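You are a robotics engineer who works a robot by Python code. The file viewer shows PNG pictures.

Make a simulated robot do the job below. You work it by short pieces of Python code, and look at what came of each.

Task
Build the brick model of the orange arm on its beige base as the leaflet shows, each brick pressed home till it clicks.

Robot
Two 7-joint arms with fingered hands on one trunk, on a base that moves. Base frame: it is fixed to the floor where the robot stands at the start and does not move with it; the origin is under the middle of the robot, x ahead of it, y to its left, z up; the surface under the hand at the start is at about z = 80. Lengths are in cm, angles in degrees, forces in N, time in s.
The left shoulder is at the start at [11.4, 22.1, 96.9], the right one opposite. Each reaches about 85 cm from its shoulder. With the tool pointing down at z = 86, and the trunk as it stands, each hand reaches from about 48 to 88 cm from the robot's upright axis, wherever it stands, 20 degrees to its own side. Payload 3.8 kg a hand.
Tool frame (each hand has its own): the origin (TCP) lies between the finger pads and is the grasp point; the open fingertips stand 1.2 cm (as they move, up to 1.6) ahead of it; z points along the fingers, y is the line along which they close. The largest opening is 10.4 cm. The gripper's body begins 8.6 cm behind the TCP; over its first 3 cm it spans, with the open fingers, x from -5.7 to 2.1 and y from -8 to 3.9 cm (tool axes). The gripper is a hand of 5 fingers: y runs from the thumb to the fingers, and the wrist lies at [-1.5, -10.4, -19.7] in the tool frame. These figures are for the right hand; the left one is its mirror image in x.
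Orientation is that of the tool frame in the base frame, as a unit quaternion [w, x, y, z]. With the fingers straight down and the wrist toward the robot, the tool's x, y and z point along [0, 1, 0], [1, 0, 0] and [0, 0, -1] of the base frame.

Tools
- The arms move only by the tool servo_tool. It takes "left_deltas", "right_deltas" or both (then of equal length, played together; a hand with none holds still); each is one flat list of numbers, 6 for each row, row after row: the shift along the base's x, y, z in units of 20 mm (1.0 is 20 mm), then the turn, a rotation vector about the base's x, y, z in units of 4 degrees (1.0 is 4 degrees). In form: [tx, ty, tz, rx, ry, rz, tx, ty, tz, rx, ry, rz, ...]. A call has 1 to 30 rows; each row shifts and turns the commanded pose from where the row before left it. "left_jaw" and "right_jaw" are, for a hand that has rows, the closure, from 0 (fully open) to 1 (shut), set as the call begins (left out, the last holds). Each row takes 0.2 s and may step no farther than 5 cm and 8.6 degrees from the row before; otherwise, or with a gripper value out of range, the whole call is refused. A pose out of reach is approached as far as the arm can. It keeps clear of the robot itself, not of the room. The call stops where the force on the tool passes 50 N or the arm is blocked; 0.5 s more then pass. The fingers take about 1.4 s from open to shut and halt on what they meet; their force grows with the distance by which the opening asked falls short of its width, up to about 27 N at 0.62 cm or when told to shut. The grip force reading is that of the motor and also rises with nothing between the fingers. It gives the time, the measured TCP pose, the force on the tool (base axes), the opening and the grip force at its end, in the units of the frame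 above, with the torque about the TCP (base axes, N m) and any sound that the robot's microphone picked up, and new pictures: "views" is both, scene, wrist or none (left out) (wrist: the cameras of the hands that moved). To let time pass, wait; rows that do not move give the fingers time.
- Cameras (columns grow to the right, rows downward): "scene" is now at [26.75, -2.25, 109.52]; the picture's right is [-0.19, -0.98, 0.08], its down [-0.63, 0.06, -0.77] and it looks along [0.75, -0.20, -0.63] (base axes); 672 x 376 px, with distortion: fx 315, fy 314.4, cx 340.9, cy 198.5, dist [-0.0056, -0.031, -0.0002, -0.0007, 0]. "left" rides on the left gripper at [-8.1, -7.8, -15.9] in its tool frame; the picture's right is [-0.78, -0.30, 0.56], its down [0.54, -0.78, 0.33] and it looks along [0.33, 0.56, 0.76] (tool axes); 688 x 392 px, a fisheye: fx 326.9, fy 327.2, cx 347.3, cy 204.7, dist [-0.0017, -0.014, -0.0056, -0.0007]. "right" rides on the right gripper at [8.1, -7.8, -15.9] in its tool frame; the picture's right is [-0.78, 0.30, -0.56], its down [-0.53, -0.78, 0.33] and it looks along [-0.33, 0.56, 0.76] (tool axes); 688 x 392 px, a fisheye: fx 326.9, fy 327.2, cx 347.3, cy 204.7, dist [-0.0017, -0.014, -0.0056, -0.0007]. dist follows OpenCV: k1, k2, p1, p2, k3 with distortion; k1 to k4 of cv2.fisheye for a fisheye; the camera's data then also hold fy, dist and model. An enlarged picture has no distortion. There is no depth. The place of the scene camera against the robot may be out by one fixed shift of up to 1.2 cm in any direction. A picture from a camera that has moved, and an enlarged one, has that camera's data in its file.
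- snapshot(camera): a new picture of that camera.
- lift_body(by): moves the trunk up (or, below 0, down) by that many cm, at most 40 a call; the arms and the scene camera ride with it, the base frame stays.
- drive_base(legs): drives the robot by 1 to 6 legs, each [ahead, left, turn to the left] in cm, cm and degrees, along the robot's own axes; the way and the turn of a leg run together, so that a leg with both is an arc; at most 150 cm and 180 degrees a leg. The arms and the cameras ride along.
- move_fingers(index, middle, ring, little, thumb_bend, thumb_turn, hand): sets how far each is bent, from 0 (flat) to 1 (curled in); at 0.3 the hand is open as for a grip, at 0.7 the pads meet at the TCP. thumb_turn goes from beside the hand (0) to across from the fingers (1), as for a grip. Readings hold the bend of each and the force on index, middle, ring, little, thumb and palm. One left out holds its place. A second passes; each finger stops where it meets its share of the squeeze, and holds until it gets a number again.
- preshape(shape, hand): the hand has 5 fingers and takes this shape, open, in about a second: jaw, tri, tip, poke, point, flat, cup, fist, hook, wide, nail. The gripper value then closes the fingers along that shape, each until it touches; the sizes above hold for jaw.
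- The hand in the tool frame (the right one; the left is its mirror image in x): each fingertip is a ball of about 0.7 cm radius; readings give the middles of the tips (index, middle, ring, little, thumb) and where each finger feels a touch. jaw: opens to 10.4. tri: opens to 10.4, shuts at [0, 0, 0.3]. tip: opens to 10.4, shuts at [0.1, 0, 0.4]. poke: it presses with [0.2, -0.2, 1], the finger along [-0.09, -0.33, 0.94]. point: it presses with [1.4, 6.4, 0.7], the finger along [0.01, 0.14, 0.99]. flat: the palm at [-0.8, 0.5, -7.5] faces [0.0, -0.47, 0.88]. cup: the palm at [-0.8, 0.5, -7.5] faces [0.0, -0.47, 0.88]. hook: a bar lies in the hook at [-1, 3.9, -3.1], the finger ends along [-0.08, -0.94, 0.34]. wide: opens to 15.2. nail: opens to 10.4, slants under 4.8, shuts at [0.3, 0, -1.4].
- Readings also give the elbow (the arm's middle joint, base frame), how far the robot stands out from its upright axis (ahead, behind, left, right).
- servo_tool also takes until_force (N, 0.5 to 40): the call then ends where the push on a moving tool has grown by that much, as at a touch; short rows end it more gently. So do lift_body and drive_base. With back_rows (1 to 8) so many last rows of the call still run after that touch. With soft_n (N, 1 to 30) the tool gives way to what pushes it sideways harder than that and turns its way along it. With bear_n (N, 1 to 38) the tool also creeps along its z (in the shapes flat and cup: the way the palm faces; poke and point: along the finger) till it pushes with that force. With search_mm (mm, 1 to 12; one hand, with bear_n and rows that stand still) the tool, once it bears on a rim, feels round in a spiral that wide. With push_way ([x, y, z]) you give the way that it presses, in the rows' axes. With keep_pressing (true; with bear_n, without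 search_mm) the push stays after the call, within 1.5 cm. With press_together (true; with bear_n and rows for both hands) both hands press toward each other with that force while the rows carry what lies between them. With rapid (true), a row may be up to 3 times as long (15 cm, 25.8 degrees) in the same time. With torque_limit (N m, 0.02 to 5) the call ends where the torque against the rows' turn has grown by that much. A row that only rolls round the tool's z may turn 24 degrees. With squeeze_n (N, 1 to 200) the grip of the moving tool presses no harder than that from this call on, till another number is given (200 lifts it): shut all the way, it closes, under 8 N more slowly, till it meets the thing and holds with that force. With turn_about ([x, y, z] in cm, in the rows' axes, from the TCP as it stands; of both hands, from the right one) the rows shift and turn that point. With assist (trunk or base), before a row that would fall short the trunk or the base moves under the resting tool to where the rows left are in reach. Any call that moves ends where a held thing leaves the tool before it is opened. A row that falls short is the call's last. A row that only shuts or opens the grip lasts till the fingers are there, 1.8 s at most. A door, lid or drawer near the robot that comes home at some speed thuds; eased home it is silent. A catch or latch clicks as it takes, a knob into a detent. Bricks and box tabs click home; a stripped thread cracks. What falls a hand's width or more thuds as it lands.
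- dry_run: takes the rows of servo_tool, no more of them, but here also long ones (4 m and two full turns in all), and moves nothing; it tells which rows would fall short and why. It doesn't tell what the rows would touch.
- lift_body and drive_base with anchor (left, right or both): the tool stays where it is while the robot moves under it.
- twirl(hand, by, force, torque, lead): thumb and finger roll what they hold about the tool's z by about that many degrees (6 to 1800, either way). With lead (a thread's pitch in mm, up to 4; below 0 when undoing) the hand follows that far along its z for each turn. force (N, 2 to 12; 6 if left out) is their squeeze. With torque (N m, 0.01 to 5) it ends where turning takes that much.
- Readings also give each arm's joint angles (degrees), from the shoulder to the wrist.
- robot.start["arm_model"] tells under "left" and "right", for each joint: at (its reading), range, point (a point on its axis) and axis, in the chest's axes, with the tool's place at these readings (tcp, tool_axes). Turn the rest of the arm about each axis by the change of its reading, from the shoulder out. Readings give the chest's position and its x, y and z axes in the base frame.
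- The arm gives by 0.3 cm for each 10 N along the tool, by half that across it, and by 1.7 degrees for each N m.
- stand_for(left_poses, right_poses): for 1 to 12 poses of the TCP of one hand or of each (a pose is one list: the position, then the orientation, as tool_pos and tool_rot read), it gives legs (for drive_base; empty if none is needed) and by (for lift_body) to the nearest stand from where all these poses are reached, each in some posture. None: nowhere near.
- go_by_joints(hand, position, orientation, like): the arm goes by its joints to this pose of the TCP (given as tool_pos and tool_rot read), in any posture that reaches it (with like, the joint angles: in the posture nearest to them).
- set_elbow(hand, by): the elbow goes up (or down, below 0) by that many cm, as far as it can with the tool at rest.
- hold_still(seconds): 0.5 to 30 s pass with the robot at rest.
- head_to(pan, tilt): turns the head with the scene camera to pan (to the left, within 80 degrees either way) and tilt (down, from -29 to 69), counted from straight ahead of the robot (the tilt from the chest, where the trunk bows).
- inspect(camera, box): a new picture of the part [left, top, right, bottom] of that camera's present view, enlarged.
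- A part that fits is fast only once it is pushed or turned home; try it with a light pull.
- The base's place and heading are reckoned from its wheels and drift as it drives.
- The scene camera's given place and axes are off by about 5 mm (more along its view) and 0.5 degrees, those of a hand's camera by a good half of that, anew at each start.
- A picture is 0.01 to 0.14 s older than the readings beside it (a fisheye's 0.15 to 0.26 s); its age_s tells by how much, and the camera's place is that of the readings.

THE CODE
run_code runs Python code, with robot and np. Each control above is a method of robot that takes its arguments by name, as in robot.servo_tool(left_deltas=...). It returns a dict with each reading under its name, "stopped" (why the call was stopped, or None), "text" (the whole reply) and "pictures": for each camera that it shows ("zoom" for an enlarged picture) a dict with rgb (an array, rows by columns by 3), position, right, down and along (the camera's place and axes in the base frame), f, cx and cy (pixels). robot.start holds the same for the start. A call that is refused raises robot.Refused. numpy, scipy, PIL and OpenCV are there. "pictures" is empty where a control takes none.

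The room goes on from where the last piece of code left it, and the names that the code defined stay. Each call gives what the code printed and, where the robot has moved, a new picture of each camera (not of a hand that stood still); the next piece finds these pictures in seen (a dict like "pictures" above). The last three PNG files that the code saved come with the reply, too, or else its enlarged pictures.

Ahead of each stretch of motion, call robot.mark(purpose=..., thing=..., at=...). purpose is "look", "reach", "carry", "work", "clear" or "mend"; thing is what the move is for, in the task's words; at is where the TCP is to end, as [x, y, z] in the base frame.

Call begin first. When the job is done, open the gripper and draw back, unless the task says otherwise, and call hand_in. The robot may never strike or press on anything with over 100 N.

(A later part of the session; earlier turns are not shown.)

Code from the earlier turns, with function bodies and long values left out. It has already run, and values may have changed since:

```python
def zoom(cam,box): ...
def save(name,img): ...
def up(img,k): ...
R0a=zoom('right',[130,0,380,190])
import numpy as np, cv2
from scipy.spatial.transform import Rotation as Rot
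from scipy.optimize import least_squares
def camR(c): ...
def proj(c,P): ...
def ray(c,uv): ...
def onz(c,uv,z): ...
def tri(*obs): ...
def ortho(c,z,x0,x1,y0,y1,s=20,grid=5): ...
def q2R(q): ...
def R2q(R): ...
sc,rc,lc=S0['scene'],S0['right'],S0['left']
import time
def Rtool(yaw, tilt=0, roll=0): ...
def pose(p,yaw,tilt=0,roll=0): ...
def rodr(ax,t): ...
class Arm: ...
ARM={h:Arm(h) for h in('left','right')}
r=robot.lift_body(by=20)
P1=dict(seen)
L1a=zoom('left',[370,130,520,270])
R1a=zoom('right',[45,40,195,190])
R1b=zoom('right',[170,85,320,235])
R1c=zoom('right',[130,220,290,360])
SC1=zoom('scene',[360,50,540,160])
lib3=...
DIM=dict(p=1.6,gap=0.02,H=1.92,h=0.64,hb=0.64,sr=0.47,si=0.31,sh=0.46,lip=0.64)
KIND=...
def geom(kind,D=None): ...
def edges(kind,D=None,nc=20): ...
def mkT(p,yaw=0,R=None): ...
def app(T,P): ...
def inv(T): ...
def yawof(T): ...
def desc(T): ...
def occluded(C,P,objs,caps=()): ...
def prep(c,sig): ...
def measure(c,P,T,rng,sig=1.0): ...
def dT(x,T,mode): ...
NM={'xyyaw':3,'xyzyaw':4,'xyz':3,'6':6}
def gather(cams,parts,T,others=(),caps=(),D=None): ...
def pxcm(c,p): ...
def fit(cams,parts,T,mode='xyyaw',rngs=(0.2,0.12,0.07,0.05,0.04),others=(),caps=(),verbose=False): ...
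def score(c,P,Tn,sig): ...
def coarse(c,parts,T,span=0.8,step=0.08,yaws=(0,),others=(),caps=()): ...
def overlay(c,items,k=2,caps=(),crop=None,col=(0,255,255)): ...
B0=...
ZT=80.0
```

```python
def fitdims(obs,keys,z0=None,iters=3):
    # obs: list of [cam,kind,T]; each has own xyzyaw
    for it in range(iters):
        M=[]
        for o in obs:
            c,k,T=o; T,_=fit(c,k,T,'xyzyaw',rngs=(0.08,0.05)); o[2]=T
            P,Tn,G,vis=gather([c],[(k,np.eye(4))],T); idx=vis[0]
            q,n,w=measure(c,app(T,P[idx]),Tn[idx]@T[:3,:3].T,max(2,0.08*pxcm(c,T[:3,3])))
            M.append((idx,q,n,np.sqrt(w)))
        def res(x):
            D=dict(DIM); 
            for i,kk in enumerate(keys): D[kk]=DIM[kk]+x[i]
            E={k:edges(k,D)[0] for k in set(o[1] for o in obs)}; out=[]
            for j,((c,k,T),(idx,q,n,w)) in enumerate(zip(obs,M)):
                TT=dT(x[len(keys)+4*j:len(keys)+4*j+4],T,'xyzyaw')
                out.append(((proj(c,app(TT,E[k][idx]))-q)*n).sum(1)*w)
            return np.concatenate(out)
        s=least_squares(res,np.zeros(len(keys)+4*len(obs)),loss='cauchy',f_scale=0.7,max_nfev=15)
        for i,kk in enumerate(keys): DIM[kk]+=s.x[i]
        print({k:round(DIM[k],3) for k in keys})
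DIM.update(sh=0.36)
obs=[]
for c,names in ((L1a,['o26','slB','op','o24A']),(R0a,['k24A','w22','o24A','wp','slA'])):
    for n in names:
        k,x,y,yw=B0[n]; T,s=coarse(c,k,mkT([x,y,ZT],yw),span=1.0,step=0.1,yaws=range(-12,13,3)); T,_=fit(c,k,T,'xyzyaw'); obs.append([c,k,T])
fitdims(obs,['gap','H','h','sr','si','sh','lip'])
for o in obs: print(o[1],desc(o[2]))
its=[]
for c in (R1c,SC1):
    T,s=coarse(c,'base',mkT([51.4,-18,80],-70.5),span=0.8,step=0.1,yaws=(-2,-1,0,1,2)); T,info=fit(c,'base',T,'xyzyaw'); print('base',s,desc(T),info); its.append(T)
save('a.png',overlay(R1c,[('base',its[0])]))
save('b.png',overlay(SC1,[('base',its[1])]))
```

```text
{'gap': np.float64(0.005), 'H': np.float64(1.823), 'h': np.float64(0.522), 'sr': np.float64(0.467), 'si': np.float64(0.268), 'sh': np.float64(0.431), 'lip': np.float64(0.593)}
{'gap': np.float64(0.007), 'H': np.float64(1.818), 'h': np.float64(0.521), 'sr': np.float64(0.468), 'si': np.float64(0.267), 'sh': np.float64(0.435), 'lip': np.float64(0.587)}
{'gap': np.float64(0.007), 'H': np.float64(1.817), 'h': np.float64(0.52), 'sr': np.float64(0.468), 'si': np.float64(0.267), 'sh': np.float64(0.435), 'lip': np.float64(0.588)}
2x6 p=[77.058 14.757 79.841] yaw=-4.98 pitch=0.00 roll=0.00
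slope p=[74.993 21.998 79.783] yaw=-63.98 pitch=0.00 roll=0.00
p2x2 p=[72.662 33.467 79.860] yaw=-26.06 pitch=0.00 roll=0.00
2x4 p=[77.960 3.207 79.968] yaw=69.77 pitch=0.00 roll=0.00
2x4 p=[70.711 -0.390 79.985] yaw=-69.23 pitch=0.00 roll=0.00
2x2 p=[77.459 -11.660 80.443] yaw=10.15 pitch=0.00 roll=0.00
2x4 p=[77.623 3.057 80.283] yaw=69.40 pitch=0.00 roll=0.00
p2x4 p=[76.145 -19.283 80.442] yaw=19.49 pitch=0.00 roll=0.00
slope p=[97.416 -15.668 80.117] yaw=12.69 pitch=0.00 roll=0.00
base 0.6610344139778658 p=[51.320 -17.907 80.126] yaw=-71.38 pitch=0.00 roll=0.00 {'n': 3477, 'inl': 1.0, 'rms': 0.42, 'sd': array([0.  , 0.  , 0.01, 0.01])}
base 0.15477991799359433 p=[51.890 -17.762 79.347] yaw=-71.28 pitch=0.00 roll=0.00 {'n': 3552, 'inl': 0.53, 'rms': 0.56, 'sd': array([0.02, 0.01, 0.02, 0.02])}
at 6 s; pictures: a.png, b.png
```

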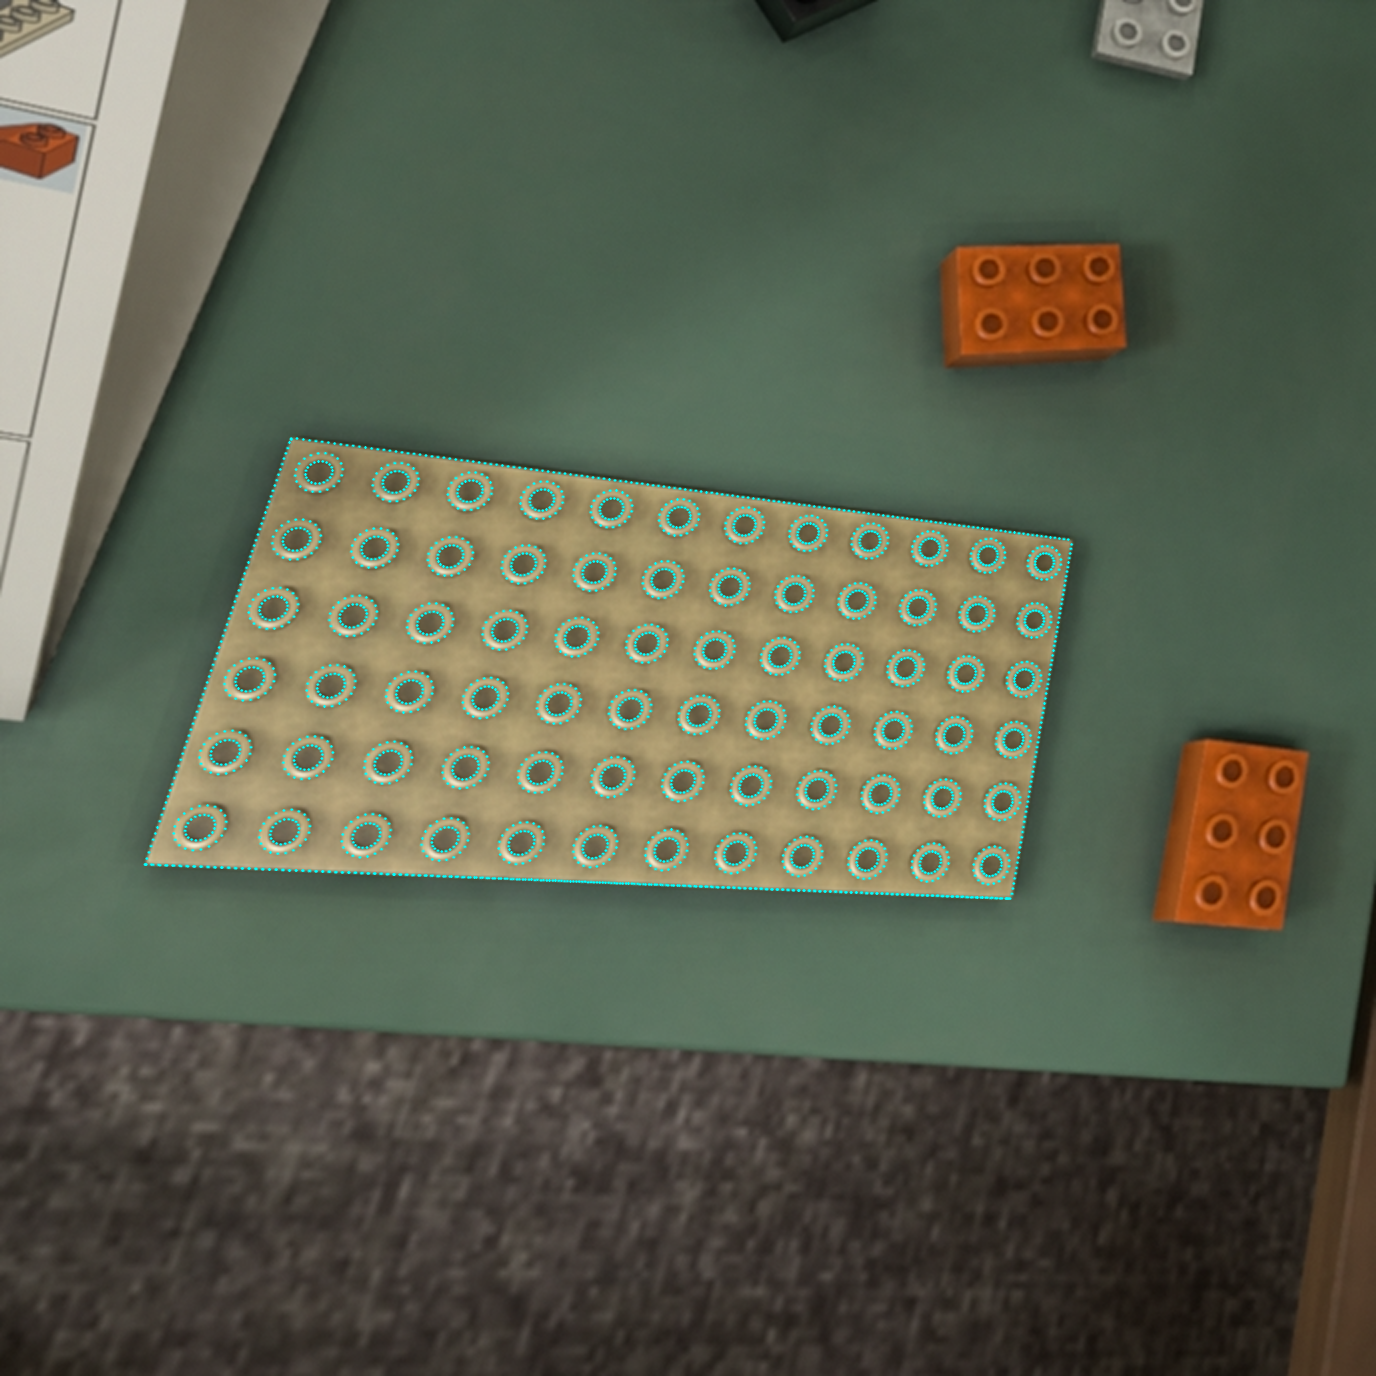

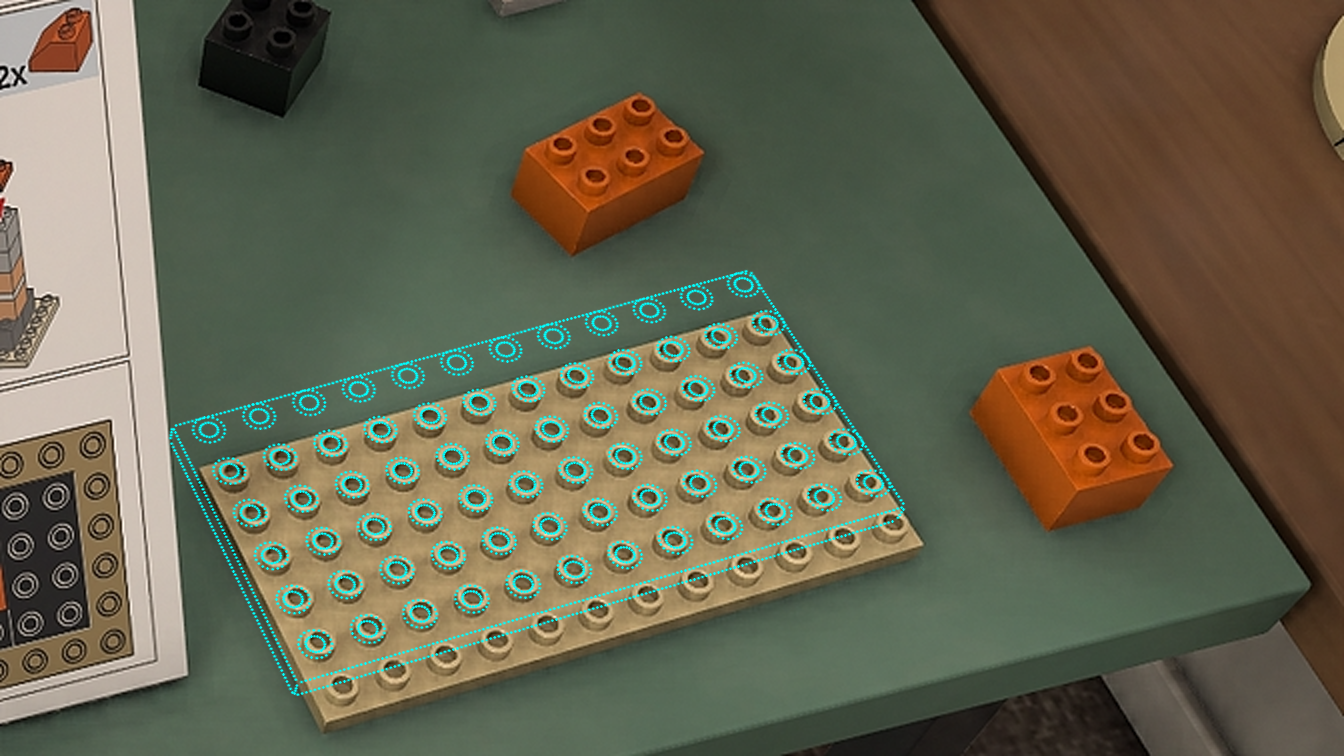

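```python
TB=its[0].copy()
T,s=coarse(SC1,'base',mkT([50.9,-18.6,80],-71.3),span=0.7,step=0.1); T,info=fit(SC1,'base',T,'xyzyaw'); print('scene base',s,desc(T),info)
T6,info=fit(SC1,'base',T,'6'); print(desc(T6),info)
T6,info=fit(R1c,'base',TB,'6'); print(desc(T6),info)
o=[[SC1,'base',T]]; fitdims(o,['hb'],iters=2)
ZT=80.15
BR={}
for n,(k,x,y,yw) in B0.items():
    cams=[R1b,R1a,R1c]
    c=None
    if n in('b22','rp'): c=L1a
    else:
        best=-1e9
        for cc in cams:
            u=proj(cc,[x,y,81]); m=min(u[0],u[1],688-u[0],688-u[1])
            if m>best: best=m;c=cc
    T,s=coarse(c,k,mkT([x,y,ZT],yw),span=1.0,step=0.1,yaws=range(-12,13,3))
    T,info=fit(c,k,T,'xyyaw'); BR[n]=[k,T]; print(n,round(s,2),desc(T),info['inl'])
r1,l1,s1=P1['right'],P1['left'],P1['scene']
print('TR',tri((rc,(163,1)),(r1,(143,142)),(l1,(571,109))), tri((R0a,(143.5,91)),(r1,(143,142)),(l1,(571,109))))
print('BR',tri((rc,(106,282)),(r1,(121,296)),(l1,(626,243))))
print('BL',onz(s1,(155,206),80),'TL',tri((s1,(50,20)),(l1,(343,356))))
print('wall',onz(r1,[(58,27),(190,73),(322,130)],ZT),onz(l1,[(320,243),(420,137),(522,22)],ZT))
print('front',onz(r1,[(20,292),(150,338),(287,365)],ZT),onz(s1,[(135,236),(340,187),(543,136)],ZT))
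print('wood',onz(s1,[(545,143),(610,240),(668,328)],ZT))
print('legs',onz(s1,[(258,285),(243,291),(424,240)],0))
for z in (25,40,60,80,100): print('chest ray',z,onz(s1,(345,313),z),onz(s1,(345,306),z))
print(s1['position'])
```

```text
scene base 0.08147063431937059 p=[50.623 -18.500 79.880] yaw=-71.48 pitch=0.00 roll=0.00 {'n': 3552, 'inl': 0.42, 'rms': 0.57, 'sd': array([0.02, 0.01, 0.02, 0.03])}
p=[50.779 -18.545 79.688] yaw=-71.29 pitch=-0.22 roll=-0.62 {'n': 3552, 'inl': 0.46, 'rms': 0.53, 'sd': array([0.03, 0.01, 0.03, 0.06, 0.07, 0.04])}
p=[51.321 -17.910 80.105] yaw=-71.40 pitch=-0.32 roll=-0.11 {'n': 3477, 'inl': 1.0, 'rms': 0.42, 'sd': array([0.  , 0.  , 0.01, 0.07, 0.1 , 0.01])}
{'hb': np.float64(0.575)}
{'hb': np.float64(0.534)}
k22A 0.48 p=[70.127 -10.471 80.150] yaw=-28.56 pitch=0.00 roll=0.00 0.92
k24A 0.45 p=[70.535 -0.467 80.150] yaw=-69.22 pitch=0.00 roll=0.00 0.94
k24B 0.49 p=[86.524 -10.017 80.150] yaw=39.51 pitch=0.00 roll=0.00 0.93
w22 0.62 p=[77.606 -11.667 80.150] yaw=10.19 pitch=0.00 roll=0.00 0.94
o24A 0.52 p=[77.642 3.078 80.150] yaw=69.44 pitch=0.00 roll=0.00 0.93
o24B 0.62 p=[87.405 1.321 80.150] yaw=-56.46 pitch=0.00 roll=0.00 0.96
wp 0.66 p=[76.274 -19.329 80.150] yaw=19.49 pitch=0.00 roll=0.00 0.88
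k22B 0.53 p=[82.958 -25.468 80.150] yaw=5.34 pitch=0.00 roll=0.00 0.98
g22A 0.44 p=[91.063 -21.946 80.150] yaw=11.89 pitch=0.00 roll=0.00 0.84
slA 0.62 p=[97.188 -15.673 80.150] yaw=12.64 pitch=0.00 roll=0.00 0.94
o23A 0.58 p=[64.403 -21.086 80.150] yaw=-58.06 pitch=0.00 roll=0.00 0.97
o23B 0.59 p=[53.529 -33.516 80.150] yaw=16.44 pitch=0.00 roll=0.00 0.98
g22B 0.43 p=[86.489 19.012 80.150] yaw=-4.93 pitch=0.00 roll=0.00 0.85
k24C 0.5 p=[81.010 27.514 80.150] yaw=-75.34 pitch=0.00 roll=0.00 0.88
o26 0.59 p=[76.713 14.620 80.150] yaw=-5.24 pitch=0.00 roll=0.00 0.94
slB 0.56 p=[74.644 21.840 80.150] yaw=-63.96 pitch=0.00 roll=0.00 0.96
op 0.63 p=[72.416 33.295 80.150] yaw=-26.25 pitch=0.00 roll=0.00 0.98
b22 0.28 p=[65.293 15.103 80.150] yaw=-18.36 pitch=0.00 roll=0.00 0.59
rp 0.47 p=[64.653 22.926 80.150] yaw=-30.06 pitch=0.00 roll=0.00 0.84
TR (array([ 60.22,  -2.08, 106.13]), [0.41150580293090466, 0.041277980736348356, 0.4295533766530566]) (array([ 60.22,  -2.11, 106.52]), [0.061900498384512594, 0.17192871037101523, 0.22126502296647876])
BR (array([45.57, -6.39, 80.38]), [0.06692564417300464, 0.07845830609139438, 0.018173265649554078])
BL [32.52 32.16 80.  ] TL (array([ 49.18,  38.85, 103.86]), [0.021834732180642927, 0.021834732180631772])
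wall [[ 82.57  50.31  80.15]
 [ 93.57   9.75  80.15]
 [103.09 -25.25  80.15]] [[ 81.49  51.27  80.15]
 [ 90.7   17.15  80.15]
 [103.28 -24.76  80.15]]
front [[ 34.    11.48  80.15]
 [ 41.9  -14.21  80.15]
 [ 48.66 -39.51  80.15]] [[ 27.03  34.1   80.15]
 [ 36.18   0.23  80.15]
 [ 47.33 -38.91  80.15]]
wood [[ 45.7  -38.86  80.15]
 [ 26.37 -44.96  80.15]
 [ 11.81 -50.87  80.15]]
legs [[ 32.53  33.46   0.  ]
 [ 30.15  39.2    0.  ]
 [ 51.53 -35.46   0.  ]]
chest ray 25 [19.83 -1.25 25.  ] [21.93 -1.26 25.  ]
chest ray 40 [18.56 -1.07 40.  ] [20.36 -1.07 40.  ]
chest ray 60 [16.88 -0.83 60.  ] [18.28 -0.83 60.  ]
chest ray 80 [15.19 -0.59 80.  ] [16.19 -0.59 80.  ]
chest ray 100 [ 13.51  -0.35 100.  ] [ 14.1   -0.35 100.  ]
[ 11.01   0.01 129.67]
at 6 s; pictures: none, as the robot has not moved
```

```python
DIM['hb']=0.52
g=geom('base'); cor=np.array([[-g['L'],g['W'],g['H']],[g['L'],g['W'],g['H']],[g['L'],-g['W'],g['H']],[-g['L'],-g['W'],g['H']]])
px=(np.array([(200,468),(770,310),(923,543),(323,722)])+0.5)/2-0.5
s=least_squares(lambda x:(proj(SC1,app(dT(x,TB,'xyzyaw'),cor))-px).ravel(),np.zeros(4)); T=dT(s.x,TB,'xyzyaw'); print(desc(T),s.fun)
T,info=fit(SC1,'base',T,'xyzyaw'); print(desc(T),info)
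T6,info=fit(SC1,'base',T,'6'); print(desc(T6),info)
o=[[SC1,'base',T]]; fitdims(o,['hb'],iters=2)
TB,info=fit(R1c,'base',TB,'xyzyaw'); print(desc(TB))
r=robot.dry_run(right_deltas=[8.85,5.5,-21.3,0,0,15])
print(r)
r=robot.dry_run(right_deltas=[-1.5,4.8,-21,0,0,4.7])
print(r)
```

```text
p=[51.314 -18.671 78.363] yaw=-71.19 pitch=0.00 roll=0.00 [-0.45 -0.95 -0.91 -0.27  0.3   1.13  0.95  0.05]
p=[51.278 -18.641 78.387] yaw=-71.04 pitch=0.00 roll=0.00 {'n': 3552, 'inl': 0.99, 'rms': 0.27, 'sd': array([0.01, 0.  , 0.01, 0.01])}
p=[51.222 -18.618 78.452] yaw=-71.03 pitch=0.08 roll=-0.27 {'n': 3552, 'inl': 0.99, 'rms': 0.24, 'sd': array([0.01, 0.01, 0.01, 0.03, 0.03, 0.02])}
{'hb': np.float64(0.53)}
{'hb': np.float64(0.53)}
p=[51.320 -17.907 80.236] yaw=-71.38 pitch=0.00 roll=0.00
{'stopped': None, 'text': 'right hand would fall short: row 1 (row 1: the arm is stretched; short by 3.6 cm and 5.0 degrees; the last pose is in reach with the trunk moved by -15.0 cm; with assist the robot looks for a place from which the rows are in reach)\nright fingertips at the last pose, as now bent (base frame): [[72.3, -4.9, 81.4], [73.8, -5.7, 81.3], [75.3, -6.5, 81.7], [76.5, -7.5, 83.6], [67.0, -15.3, 81.5]]', 'right hand would fall short': 'row 1 (row 1: the arm is stretched; short by 3.6 cm and 5.0 degrees; the last pose is in reach with the trunk moved by -15.0 cm; with assist the robot looks for a place from which the rows are in reach)', 'right fingertips at the last pose, as now bent (base frame)': [[72.3, -4.9, 81.4], [73.8, -5.7, 81.3], [75.3, -6.5, 81.7], [76.5, -7.5, 83.6], [67.0, -15.3, 81.5]], 'pictures': {}}
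{'stopped': None, 'text': 'every row is in reach\nright fingertips at the last pose, as now bent (base frame): [[54.5, -9.2, 82.0], [55.1, -10.8, 81.9], [55.7, -12.4, 82.3], [56.0, -13.9, 84.2], [43.6, -13.5, 82.1]]', 'every row is in reach': '', 'right fingertips at the last pose, as now bent (base frame)': [[54.5, -9.2, 82.0], [55.1, -10.8, 81.9], [55.7, -12.4, 82.3], [56.0, -13.9, 84.2], [43.6, -13.5, 82.1]], 'pictures': {}}
at 6 s; pictures: scene
```

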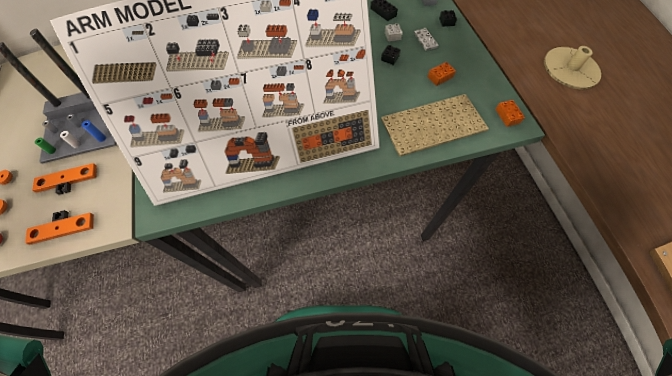

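```python
TH=15.4
TT=mkT([0,0,0],TH)   # table frame -> base frame
def ab(p): return app(inv(TT),p)
for c,uv in ((rc,(520,174)),(rc,(600,128)),(r1,(560,175)),(r1,(650,110)),(sc,(510,72)),(sc,(520,45))):
    o=ab(c['position']); d=ray(c,uv)[0]@TT[:3,:3]; t=(-109-o[1])/d[1]; print(o+d*t)
print('wood far', ab(onz(sc,[(366,97),(440,88),(507,79)],78.6)))
for n,(k,T) in BR.items(): print(n,ab(T[:3,3]),round(yawof(T)-TH,1))
print('base',ab(TB[:3,3]),yawof(TB)-TH)
print(ab([[60.22,-2.1,106.4],[45.57,-6.39,80.38],[32.5,32.9,80],[49.18,38.85,104],[34,11.48,80],[41.9,-14.21,80],[48.66,-39.5,80],[32.5,33.5,0],[51.5,-35,0],[26.4,-45,80],[11.8,-50.9,80]]))
def wallortho(c,a,b0=-45,b1=25,z0=78,z1=135,s=8):
    bs=np.arange(b1,b0,-1/s); zs=np.arange(z1,z0,-1/s); Zg,Bg=np.meshgrid(zs,bs,indexing='ij')
    uv=proj(c,app(TT,np.stack([np.full_like(Bg,a),Bg,Zg],-1))).astype(np.float32)
    return cv2.remap(c['rgb'],uv[...,0],uv[...,1],cv2.INTER_LINEAR)
def en(im):
    g=im.astype(np.float32).mean(2); g=cv2.GaussianBlur(g,(0,0),3)-cv2.GaussianBlur(g,(0,0),20); return g
ims=[en(wallortho(c,95)) for c in (rc,lc,r1,l1)]
save('a.png',np.clip(np.vstack([np.hstack(ims[:2]),np.hstack(ims[2:])])*40+128,0,255))
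```

```text
[  93.01 -109.     83.51]
[  95.07 -109.    113.65]
[  87.02 -109.    116.48]
[  92.77 -109.    151.16]
[  94.17 -109.     80.83]
[  94.34 -109.     89.25]
wood far [[  92.79  -53.08   78.6 ]
 [  92.91  -78.31   78.6 ]
 [  93.97 -108.58   78.6 ]]
k22A [ 64.83 -28.72  80.15] -44.0
k24A [ 67.88 -19.18  80.15] -84.6
k24B [ 80.76 -32.63  80.15] 24.1
w22 [ 71.72 -31.86  80.15] -5.2
o24A [ 75.67 -17.65  80.15] 54.0
o24B [ 84.62 -21.94  80.15] -71.9
wp [ 68.4  -38.89  80.15] 4.1
k22B [ 73.22 -46.58  80.15] -10.1
g22A [ 81.97 -45.34  80.15] -3.5
slA [ 89.54 -40.92  80.15] -2.8
o23A [ 56.49 -37.43  80.15] -73.5
o23B [ 42.71 -46.53  80.15] 1.0
g22B [88.43 -4.64 80.15] -20.3
k24C [85.41  5.01 80.15] -90.7
o26 [77.84 -6.28 80.15] -20.6
slB [77.76  1.23 80.15] -79.4
op [78.66 12.87 80.15] -41.7
b22 [66.96 -2.78 80.15] -33.8
rp [68.42  4.93 80.15] -45.5
base [ 44.72 -30.89  80.24] -86.78128856634977
[[ 57.5  -18.02 106.4 ]
 [ 42.24 -18.26  80.38]
 [ 40.07  23.09  80.  ]
 [ 57.73  24.4  104.  ]
 [ 35.83   2.04  80.  ]
 [ 36.62 -24.83  80.  ]
 [ 36.42 -51.    80.  ]
 [ 40.23  23.67   0.  ]
 [ 40.36 -47.42   0.  ]
 [ 13.5  -50.39  80.  ]
 [ -2.14 -52.21  80.  ]]
at 6 s; pictures: a.png
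```

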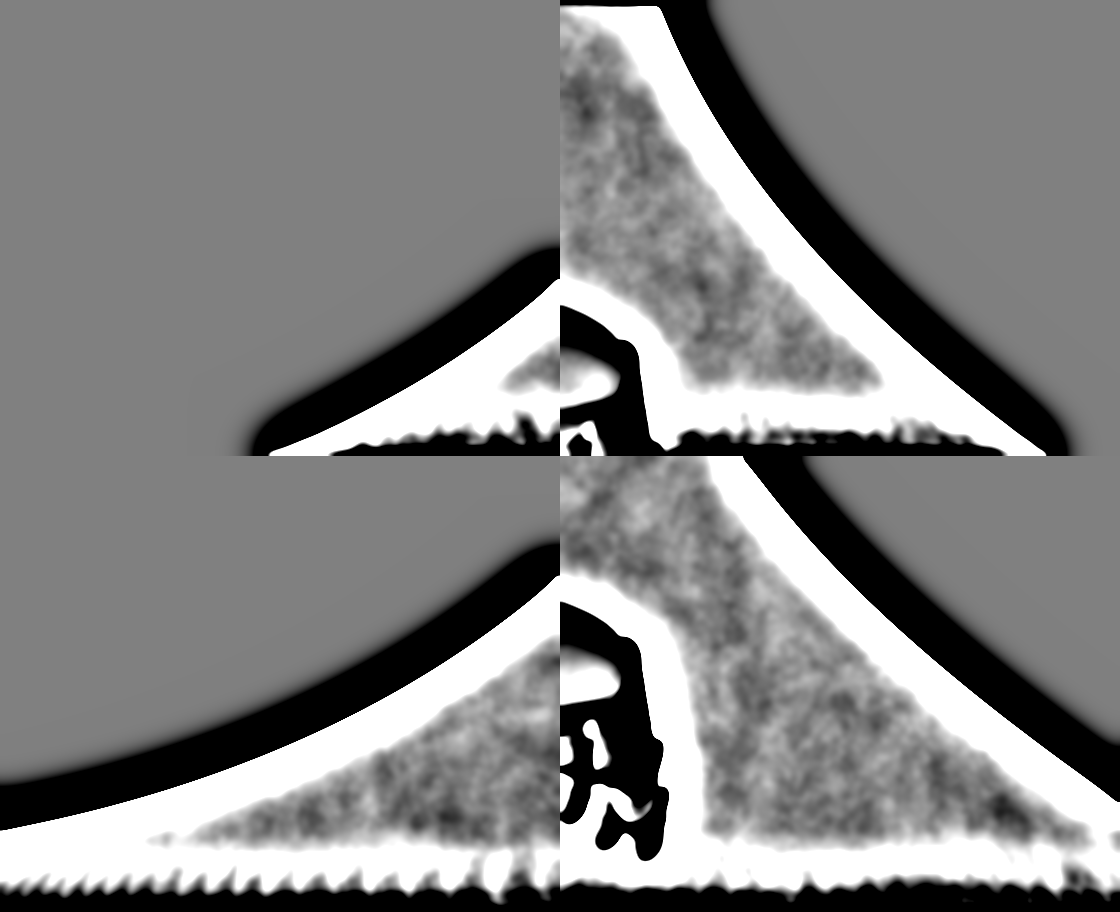

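```python
lib4=r'''
RA=ARM['right']; _p0,_R0,_P0,_A0=RA.fk(np.zeros(7))
SH=_P0[1]; E0=_P0[3]-SH; F0=_P0[5]-_P0[3]; WT=np.array([-1.5,-10.44,-19.72])
def rot(ax,t):
    ax=np.asarray(ax,float); t=np.asarray(t,float)
    return Rot.from_rotvec(t[...,None]*ax).as_matrix()
_q4=np.radians(np.linspace(12,150,400)); _d4=np.linalg.norm(E0+rot([0,-1,0],_q4)@F0,axis=1)
PSI=np.radians(np.arange(0,360,5.))
def iks(p,R):
    """all postures (chest frame); returns q (N,7), elbow (N,3), wrist"""
    w=p+R@WT-SH; d=np.linalg.norm(w)
    if d>_d4[0] or d<_d4[-1]: return np.zeros((0,7)),np.zeros((0,3)),w+SH
    q4=np.interp(-d,-_d4,_q4); R4=rot([0,-1,0],q4); w0=E0+R4@F0
    u=w/d; u0=w0/np.linalg.norm(w0); ax=np.cross(u0,u); Ra=rot(ax/np.linalg.norm(ax),np.arccos(np.clip(u@u0,-1,1)))
    Ru=rot(u,PSI)@Ra; el=Ru@E0+SH
    e=-Rot.from_matrix(Ru).as_euler('YXZ'); 
    Rw=np.transpose(Ru@R4,(0,2,1))@(R@_R0.T); f=-Rot.from_matrix(Rw).as_euler('ZYZ')
    wrap=lambda x:(x+np.pi)%(2*np.pi)-np.pi
    e2=wrap(np.c_[e[:,0]+np.pi,np.pi-e[:,1],e[:,2]+np.pi]); f2=wrap(np.c_[f[:,0]+np.pi,-f[:,1],f[:,2]+np.pi])
    Q=np.degrees(np.vstack([np.c_[a,np.full(len(a),q4),b] for a in(e,e2) for b in (f,f2)])); el=np.tile(el,(4,1))
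    ok=((Q>=RA.rng[:,0])&(Q<=RA.rng[:,1])).all(1)
    return Q[ok],el[ok],w+SH
def chestT(lift):
    x=np.interp(lift,[0,20,26,40],[7.88,-0.2,-2.7,-2.7]); z=np.interp(lift,[0,20,26,40],[98.52,120.39,126.8,140.8]); b=np.interp(lift,[0,20,26,40],[21.6,5.1,0,0])
    return mkT([x,0,z],R=Rot.from_euler('y',b,degrees=True).as_matrix())
HS=np.array([[-1.5,-10.4,-19.7,4.5],[-1.5,-7.1,-15.3,4.3],[-1.5,-4.5,-11.8,4.2],[0,0,-9,2.4],[-3.4,0,-9,2.4],[0.6,3.3,-5.5,1.4],[-2,3.3,-5.5,1.4],[-4.4,3.3,-6,1.4],
  [0.6,3.3,0,0.9],[-1.1,3.3,0,0.9],[-2.8,3.4,-0.3,0.9],[-4.3,3.3,-1.6,0.8],[0,-3.3,0,0.9],[0,-4.5,-5,2.0],[8.1,-7.8,-15.9,3.0],[4,-7.8,-15.9,2.5]])
L0=np.array([42.2,80.3]);L1=np.array([57.5,106.4]); AW=93.0
def dleaf(P):
    q=P[...,[0,2]]-L0; v=L1-L0; t=np.clip(q@v/(v@v),0,1); d=np.linalg.norm(q-t[...,None]*v,axis=-1)
    db=np.maximum(0,np.maximum(-18.2-P[...,1],P[...,1]-24.4)); return np.hypot(d,db)-0.3
def handclear(p,R):
    S=HS[:,:3]@R.T+p
    return float((dleaf(S)-HS[:,3]).min()),float((AW-S[:,0]-HS[:,3]).min())
def dtorso(P):  # chest frame
    q=np.abs(P-[0,0,-20])-[6,8,22]; d=np.linalg.norm(np.maximum(q,0),axis=-1)-7
    return np.minimum(d,np.linalg.norm(P-[3,0,12],axis=-1)-11)
tt_=np.linspace(0,1,7)[None,:,None]
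def postures(stand,lift,p,R):
    """table frame; returns q, elbow, clearance to leaflet, to the body, joint margin"""
    C=mkT([stand[0],stand[1],0],stand[2])@chestT(lift); Ci=inv(C); pc=app(Ci,p); Rc=Ci[:3,:3]@R
    Q,el,w=iks(pc,Rc)
    if not len(Q): return None
    up_=SH+(el[:,None]-SH)*tt_; fo=el[:,None]+(w-el[:,None])*tt_
    Pc=np.concatenate([up_[:,2:],fo[:,1:]],1); rad=np.array([4.5,4.5,4.5,4.5,5.5,4,3.5,3.5,3.5,3.5,4.5])
    Pw=app(C,Pc); cl=np.minimum(dleaf(Pw)-rad,Pw[...,2]-rad-93).min(1)
    cb=np.minimum((dtorso(Pc)-rad).min(1),(dtorso(HS[:,:3]@Rc.T+pc)-HS[:,3]).min())
    jm=np.minimum(Q-RA.rng[:,0],RA.rng[:,1]-Q); jm[:,3]=np.minimum(jm[:,3],Q[:,3]-18)
    return Q,app(C,el),cl,cb,jm.min(1)
def quality(stand,lift,p,R):
    o=postures(stand,lift,np.asarray(p,float),R)
    if o is None: return -9
    Q,el,cl,cb,jm=o
    return float(np.minimum(np.minimum(cl,cb+1),jm/2).max())
def standclear(s):
    Ti=inv(mkT([s[0],s[1],0],s[2]))
    legs=app(Ti,[[40.3,23,0],[40.3,-47.4,0],[40.3,29,0]])[:,:2]
    q=np.abs(legs-[-4.3,0])-[27.3-10,28-10]; dl=(np.linalg.norm(np.maximum(q,0),axis=1)-10-2).min()
    tor=app(inv(Ti),[[x,y,0] for x in(-16,12) for y in(-13,13)])
    return float(dl),float(36-tor[:,0].max()-4),float(tor[:,1].min()-4+50)
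'''
open('lib4.py','w').write(lib4); exec(lib4)
Q,el,w=iks(*RA.fk(RA.q0)[:2]); print(len(Q),Q[np.abs(Q-RA.q0).sum(1).argmin()] if len(Q) else None,RA.q0)
PICK={}
for n,(k,T) in BR.items():
    p=ab(T[:3,3]); p[2]=81.4 if k[0]!='p' else 80.8; y=yawof(T)-TH
    ys=[y+90*i for i in range(4)] if k in('2x2','p2x2') else [y+90,y+270]
    ys=[(v+150)%360-150 for v in ys]; PICK[n]=(p,sorted(ys))
    print(n,p,[(round(v),np.round(handclear(p,Rtool(v)),1).tolist()) for v in sorted(ys)])
TBt=inv(TT)@TB; YB=yawof(TBt)+90
PLACE=[(app(TBt,[u,0,z]),YB) for u,z in ((-6.4,1.8),(4.8,1.8),(-6.4,8.5),(-4.8,15),(6.4,16))]
for p,y in PLACE: print(p,y,handclear(p,Rtool(y)))
print(standclear((0,0,-15.4)))
```

```text
46 [ 118.76   52.19  -48.38  109.52   77.99 -111.57   48.46] [ 114.15   49.29  -42.34  109.52   74.56 -115.17   47.5 ]
k22A [ 64.83 -28.72  81.4 ] [(-134, [9.8, 13.9]), (-44, [-0.1, 24.0]), (46, [7.3, 21.3]), (136, [14.6, 15.1])]
k24A [ 67.88 -19.18  81.4 ] [(5, [-0.3, 20.0]), (185, [13.7, 10.4])]
k24B [ 80.76 -32.63  81.4 ] [(-66, [14.4, 5.0]), (114, [28.9, 2.1])]
w22 [ 71.72 -31.86  81.4 ] [(-95, [10.2, 9.5]), (-5, [8.6, 16.5]), (85, [19.4, 15.2]), (175, [19.7, 6.3])]
o24A [ 75.67 -17.65  81.4 ] [(-36, [5.5, 12.9]), (144, [20.9, 3.5])]
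o24B [ 84.62 -21.94  81.4 ] [(18, [15.5, 2.5]), (198, [27.4, -5.5])]
wp [ 68.4  -38.89  80.8 ] [(-86, [10.0, 14.1]), (94, [24.0, 17.9])]
k22B [ 73.22 -46.58  81.4 ] [(-100, [19.8, 7.4]), (-10, [19.6, 15.0]), (80, [32.6, 13.5]), (170, [29.8, 4.8])]
g22A [ 81.97 -45.34  81.4 ] [(-94, [24.6, -0.5]), (-4, [23.6, 6.3]), (86, [35.7, 5.0]), (176, [34.3, -3.9])]
slA [ 89.54 -40.92  81.4 ] [(-93, [29.0, -8.0]), (87, [36.0, -2.5])]
o23A [ 56.49 -37.43  81.4 ] [(17, [11.2, 30.7]), (197, [13.1, 22.5])]
o23B [ 42.71 -46.53  81.4 ] [(-89, [16.5, 39.3]), (91, [23.3, 44.1])]
g22B [88.43 -4.64 81.4 ] [(-110, [28.8, -8.7]), (-20, [16.5, -0.1]), (70, [19.2, -2.1]), (160, [32.0, -10.2])]
k24C [85.41  5.01 81.4 ] [(-1, [13.5, 2.9]), (179, [29.2, -7.3])]
o26 [77.84 -6.28 81.4 ] [(-111, [18.4, 1.8]), (69, [9.9, 8.5])]
slB [77.76  1.23 81.4 ] [(11, [6.8, 9.8]), (191, [21.9, 0.8])]
op [78.66 12.87 80.8 ] [(-132, [21.7, 0.1]), (-42, [8.9, 10.1]), (48, [10.2, 7.5]), (138, [20.4, 1.1])]
b22 [66.96 -2.78 81.4 ] [(-124, [10.2, 12.0]), (-34, [-2.1, 21.6]), (56, [-0.1, 19.1]), (146, [11.2, 12.1])]
rp [68.42  4.93 80.8 ] [(-135, [12.9, 10.3]), (-45, [0.4, 20.4]), (45, [1.3, 17.7]), (135, [10.8, 11.7])]
[ 44.36 -24.5   82.04] 3.218711433650242 (3.911150897456561, 43.69579728892761)
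[ 44.99 -35.68  82.04] 3.218711433650242 (13.501403282650664, 43.06694451695187)
[ 44.36 -24.5   88.74] 3.218711433650242 (4.304904205915536, 43.69579728892761)
[ 44.45 -26.1   95.24] 3.218711433650242 (6.445410140086862, 43.605961178645366)
[ 45.08 -37.28  96.24] 3.218711433650242 (17.304683603334844, 42.97710840666963)
(12.72192516259415, 16.978625621862165, 30.280086335114866)
at 6 s; pictures: none, as the robot has not moved
```

```python
import itertools, warnings; warnings.filterwarnings('ignore')
t0=time.time()
OPT={n:[(y,Rtool(y)) for y in ys if (min(handclear(p,Rtool(y)))>-0.5 or (n=='slA' and y>0))] for n,(p,ys) in PICK.items()}
PSI=np.radians(np.arange(0,360,10.))
RES=[]
for lift in (10,20,30):
  for a in (4,10,16,20):
    for b in (-22,-14,-6,2,10):
      for h in (-15,0,20,40,60,80,100):
        if min(standclear((a,b,h)))<0: continue
        s=(a,b,h)
        ql=[quality(s,lift,p,Rtool(y)) for p,y in PLACE]
        qp={n:max((min(quality(s,lift,PICK[n][0],R),9),round(y)) for y,R in OPT[n]) for n in PICK}
        RES.append((lift,s,ql,qp))
print(time.time()-t0,len(RES))
def show(r): print(r[0],r[1],np.round(r[2],1),' '.join('%s:%d(%.0f)'%(n,v[1],v[0]) for n,v in r[3].items() if v[0]>1.5))
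print('place ok')
for r in sorted([r for r in RES if min(r[2])>0.5],key=lambda r:-sum(v[0]>1.5 for v in r[3].values()))[:12]: show(r)
print('most picks')
for r in sorted(RES,key=lambda r:-sum(v[0]>1.5 for v in r[3].values()))[:14]: show(r)
```

```text
18.306047677993774 258
place ok
20 (16, -6, 100) [2.6 2.9 2.9 4.1 4.6] k22A:-134(4) k24A:185(4) k24B:-66(4) w22:175(4) o24A:144(4) o24B:18(4) wp:-86(3) k22B:-10(4) g22A:-4(3) o23A:197(4) o23B:-89(4) g22B:-20(4) k24C:-1(4) o26:69(4) slB:191(4) op:48(3) b22:146(4) rp:135(3)
20 (16, 2, 80) [4.3 4.3 5.3 4.3 7.1] k22A:136(4) k24A:185(4) k24B:-66(4) w22:175(4) o24A:144(4) o24B:18(4) wp:-86(3) k22B:-10(4) g22A:-4(3) o23A:197(4) o23B:-89(4) g22B:-20(4) k24C:-1(4) o26:69(4) slB:191(4) op:48(3) b22:146(4) rp:135(3)
20 (10, -6, 100) [4.3 4.3 5.5 5.2 6.7] k22A:-134(4) k24A:185(4) k24B:-66(4) w22:-95(4) o24A:-36(4) o24B:18(4) wp:-86(3) k22B:-10(4) o23A:17(4) o23B:-89(4) g22B:-20(4) k24C:-1(4) o26:69(4) slB:191(4) op:48(3) b22:146(4) rp:135(3)
20 (10, 2, 80) [4.3 4.3 3.  1.  5.3] k22A:136(4) k24A:185(4) k24B:-66(4) w22:-5(4) o24A:144(4) o24B:18(4) wp:-86(3) k22B:-10(4) o23A:17(4) o23B:-89(4) g22B:-20(4) k24C:-1(4) o26:69(4) slB:191(4) op:-132(3) b22:146(4) rp:135(3)
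20 (10, 10, 60) [4.3 4.3 6.4 6.2 2.4] k22A:136(4) k24A:185(4) k24B:-66(4) w22:-5(4) o24A:-36(4) o24B:18(4) wp:-86(3) k22B:-10(4) o23A:197(4) o23B:-89(4) g22B:-20(4) k24C:-1(4) o26:69(4) slB:191(4) op:138(3) b22:146(4) rp:135(3)
30 (16, -6, 100) [2.3 4.3 2.3 3.  4.9] k22A:136(4) k24A:185(4) k24B:-66(4) w22:175(4) o24A:144(4) o24B:18(4) wp:-86(3) k22B:-10(4) o23A:197(4) o23B:-89(4) g22B:-20(4) k24C:-1(4) o26:69(4) slB:191(4) op:138(3) b22:146(4) rp:135(3)
30 (16, 2, 80) [4.3 4.3 7.4 7.3 9.5] k22A:136(4) k24A:185(4) k24B:-66(3) w22:175(4) o24A:144(4) o24B:18(4) wp:-86(3) k22B:-10(4) o23A:197(4) o23B:-89(4) g22B:-20(4) k24C:-1(4) o26:69(4) slB:191(4) op:138(3) b22:-124(4) rp:135(3)
10 (16, 2, 80) [2.8 3.6 2.1 1.4 4.6] k22A:-134(4) k24A:185(4) k24B:-66(4) w22:175(4) o24A:144(4) o24B:18(4) wp:-86(2) k22B:-100(2) o23B:-89(2) g22B:-20(4) k24C:-1(4) o26:69(4) slB:191(4) op:138(3) b22:146(4) rp:135(3)
20 (4, -6, 100) [4.3 4.3 6.9 5.1 9.1] k22A:46(4) k24A:185(4) k24B:-66(3) w22:-5(4) o24A:-36(2) o24B:18(2) wp:-86(3) o23A:17(4) o23B:-89(4) g22B:-20(4) k24C:-1(4) o26:-111(4) slB:11(3) op:48(3) b22:146(4) rp:135(3)
20 (4, 10, 60) [4.3 4.3 7.6 7.4 6.2] k22A:46(4) k24A:185(4) k24B:-66(3) w22:-5(4) o24A:-36(2) o24B:18(2) wp:-86(3) o23A:197(4) o23B:-89(4) g22B:-20(4) k24C:-1(4) o26:69(4) slB:11(3) op:48(3) b22:146(4) rp:135(3)
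20 (10, 2, 100) [4.3 2.6 8.9 7.9 3.5] k22A:-134(4) k24A:185(4) k24B:-66(4) w22:-95(4) o24A:-36(3) o24B:18(3) wp:-86(2) o23A:197(3) o23B:-89(4) g22B:-20(4) k24C:-1(4) o26:69(4) slB:191(4) op:48(3) b22:146(4) rp:135(3)
30 (10, -6, 100) [4.3 4.3 8.1 6.6 7.7] k22A:136(4) k24A:185(4) k24B:-66(4) w22:-5(4) o24A:-36(4) o24B:18(4) wp:-86(3) o23A:197(4) o23B:-89(4) g22B:-20(4) k24C:-1(4) o26:69(4) slB:11(4) op:48(3) b22:-124(4) rp:135(3)
most picks
10 (4, -22, 60) [-9 -9 -9 -9 -9] k22A:136(4) k24A:185(4) k24B:114(4) w22:175(4) o24A:144(4) o24B:18(4) wp:94(3) k22B:170(4) g22A:-4(4) o23A:197(4) o23B:91(4) g22B:-20(3) k24C:-1(2) o26:69(4) slB:11(2) op:48(2) b22:146(4) rp:135(3)
10 (4, -14, 60) [-9 -9 -9 -9 -9] k22A:136(4) k24A:185(4) k24B:-66(4) w22:175(4) o24A:144(4) o24B:18(4) wp:94(3) k22B:80(4) g22A:-4(4) o23A:197(4) o23B:91(4) g22B:-20(4) k24C:-1(4) o26:69(4) slB:11(2) op:48(3) b22:146(4) rp:135(3)
10 (4, -14, 80) [-9.   0.  -9.  -9.   1.8] k22A:136(4) k24A:185(4) k24B:-66(4) w22:175(4) o24A:144(2) o24B:18(4) wp:94(3) k22B:-100(4) g22A:-4(4) o23A:197(4) o23B:-89(4) g22B:-20(4) k24C:-1(4) o26:69(4) slB:11(2) op:48(3) b22:146(4) rp:135(3)
10 (4, -6, 60) [-9.   4.3 -9.  -9.   6.1] k22A:136(4) k24A:185(4) k24B:-66(4) w22:175(4) o24A:144(2) o24B:18(4) wp:94(3) k22B:-10(4) g22A:-4(4) o23A:197(4) o23B:-89(4) g22B:-20(4) k24C:-1(4) o26:69(4) slB:11(2) op:48(3) b22:146(4) rp:135(3)
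10 (10, -22, 60) [-9 -9 -9 -9 -9] k22A:136(4) k24A:185(4) k24B:114(4) w22:85(4) o24A:144(4) o24B:18(4) wp:94(3) k22B:170(4) g22A:86(4) o23A:197(4) o23B:91(4) g22B:-20(4) k24C:-1(4) o26:69(4) slB:11(4) op:48(3) b22:146(4) rp:135(3)
10 (10, -22, 80) [-9 -9 -9 -9 -9] k22A:136(4) k24A:185(4) k24B:114(4) w22:175(4) o24A:144(4) o24B:18(4) wp:94(3) k22B:170(4) g22A:-4(4) o23A:197(4) o23B:91(4) g22B:-20(4) k24C:-1(4) o26:69(4) slB:11(3) op:48(3) b22:146(4) rp:135(3)
10 (10, -14, 40) [-9 -9 -9 -9 -9] k22A:-134(4) k24A:185(4) k24B:114(4) w22:175(4) o24A:144(4) o24B:18(4) wp:94(3) k22B:170(4) g22A:86(4) o23A:197(4) o23B:91(4) g22B:-20(4) k24C:-1(2) o26:69(4) slB:11(3) op:48(2) b22:146(4) rp:135(3)
10 (10, -14, 60) [-9 -9 -9 -9 -9] k22A:136(4) k24A:185(4) k24B:-66(4) w22:175(4) o24A:144(4) o24B:18(4) wp:94(3) k22B:80(4) g22A:-4(4) o23A:197(4) o23B:91(4) g22B:-20(4) k24C:-1(4) o26:69(4) slB:11(3) op:48(3) b22:146(4) rp:135(3)
10 (10, -14, 80) [-9.  -2.2 -9.  -9.  -9. ] k22A:136(4) k24A:185(4) k24B:-66(4) w22:175(4) o24A:144(4) o24B:18(4) wp:-86(3) k22B:-100(4) g22A:-4(4) o23A:197(4) o23B:91(4) g22B:-20(4) k24C:-1(4) o26:69(4) slB:191(4) op:138(3) b22:146(4) rp:135(3)
10 (10, -6, 40) [-9 -9 -9 -9 -9] k22A:-134(4) k24A:185(4) k24B:114(4) w22:175(4) o24A:144(4) o24B:18(4) wp:94(3) k22B:170(4) g22A:-4(4) o23A:197(4) o23B:91(4) g22B:-20(4) k24C:-1(4) o26:69(4) slB:11(3) op:48(3) b22:146(4) rp:135(3)
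10 (10, -6, 60) [-9.   3.3 -9.  -9.   4.9] k22A:136(4) k24A:185(4) k24B:-66(4) w22:175(4) o24A:144(4) o24B:18(4) wp:94(3) k22B:-10(4) g22A:-4(4) o23A:197(4) o23B:-89(3) g22B:-20(4) k24C:-1(4) o26:69(4) slB:191(4) op:138(3) b22:146(4) rp:135(3)
10 (10, -6, 80) [-3.   1.5 -9.  -9.  -9. ] k22A:136(4) k24A:185(4) k24B:-66(4) w22:175(4) o24A:144(4) o24B:18(4) wp:-86(3) k22B:-100(4) g22A:-4(3) o23A:197(4) o23B:91(4) g22B:-20(4) k24C:-1(4) o26:69(4) slB:191(4) op:138(3) b22:146(4) rp:135(3)
10 (10, 2, 40) [-9.   4.  -9.  -9.   5.8] k22A:-134(4) k24A:185(4) k24B:-66(4) w22:175(4) o24A:144(4) o24B:18(4) wp:94(3) k22B:-10(4) g22A:-4(4) o23A:197(4) o23B:91(4) g22B:-20(4) k24C:-1(4) o26:69(4) slB:11(2) op:48(3) b22:146(4) rp:135(3)
10 (10, 2, 60) [ 0.1  1.6 -9.   1.6 -0. ] k22A:136(4) k24A:185(4) k24B:-66(4) w22:175(4) o24A:144(4) o24B:18(4) wp:-86(3) k22B:-10(4) g22A:-4(4) o23A:17(4) o23B:-89(4) g22B:-20(4) k24C:-1(4) o26:69(4) slB:191(4) op:138(3) b22:146(4) rp:135(3)
at 6 s; pictures: none, as the robot has not moved
```

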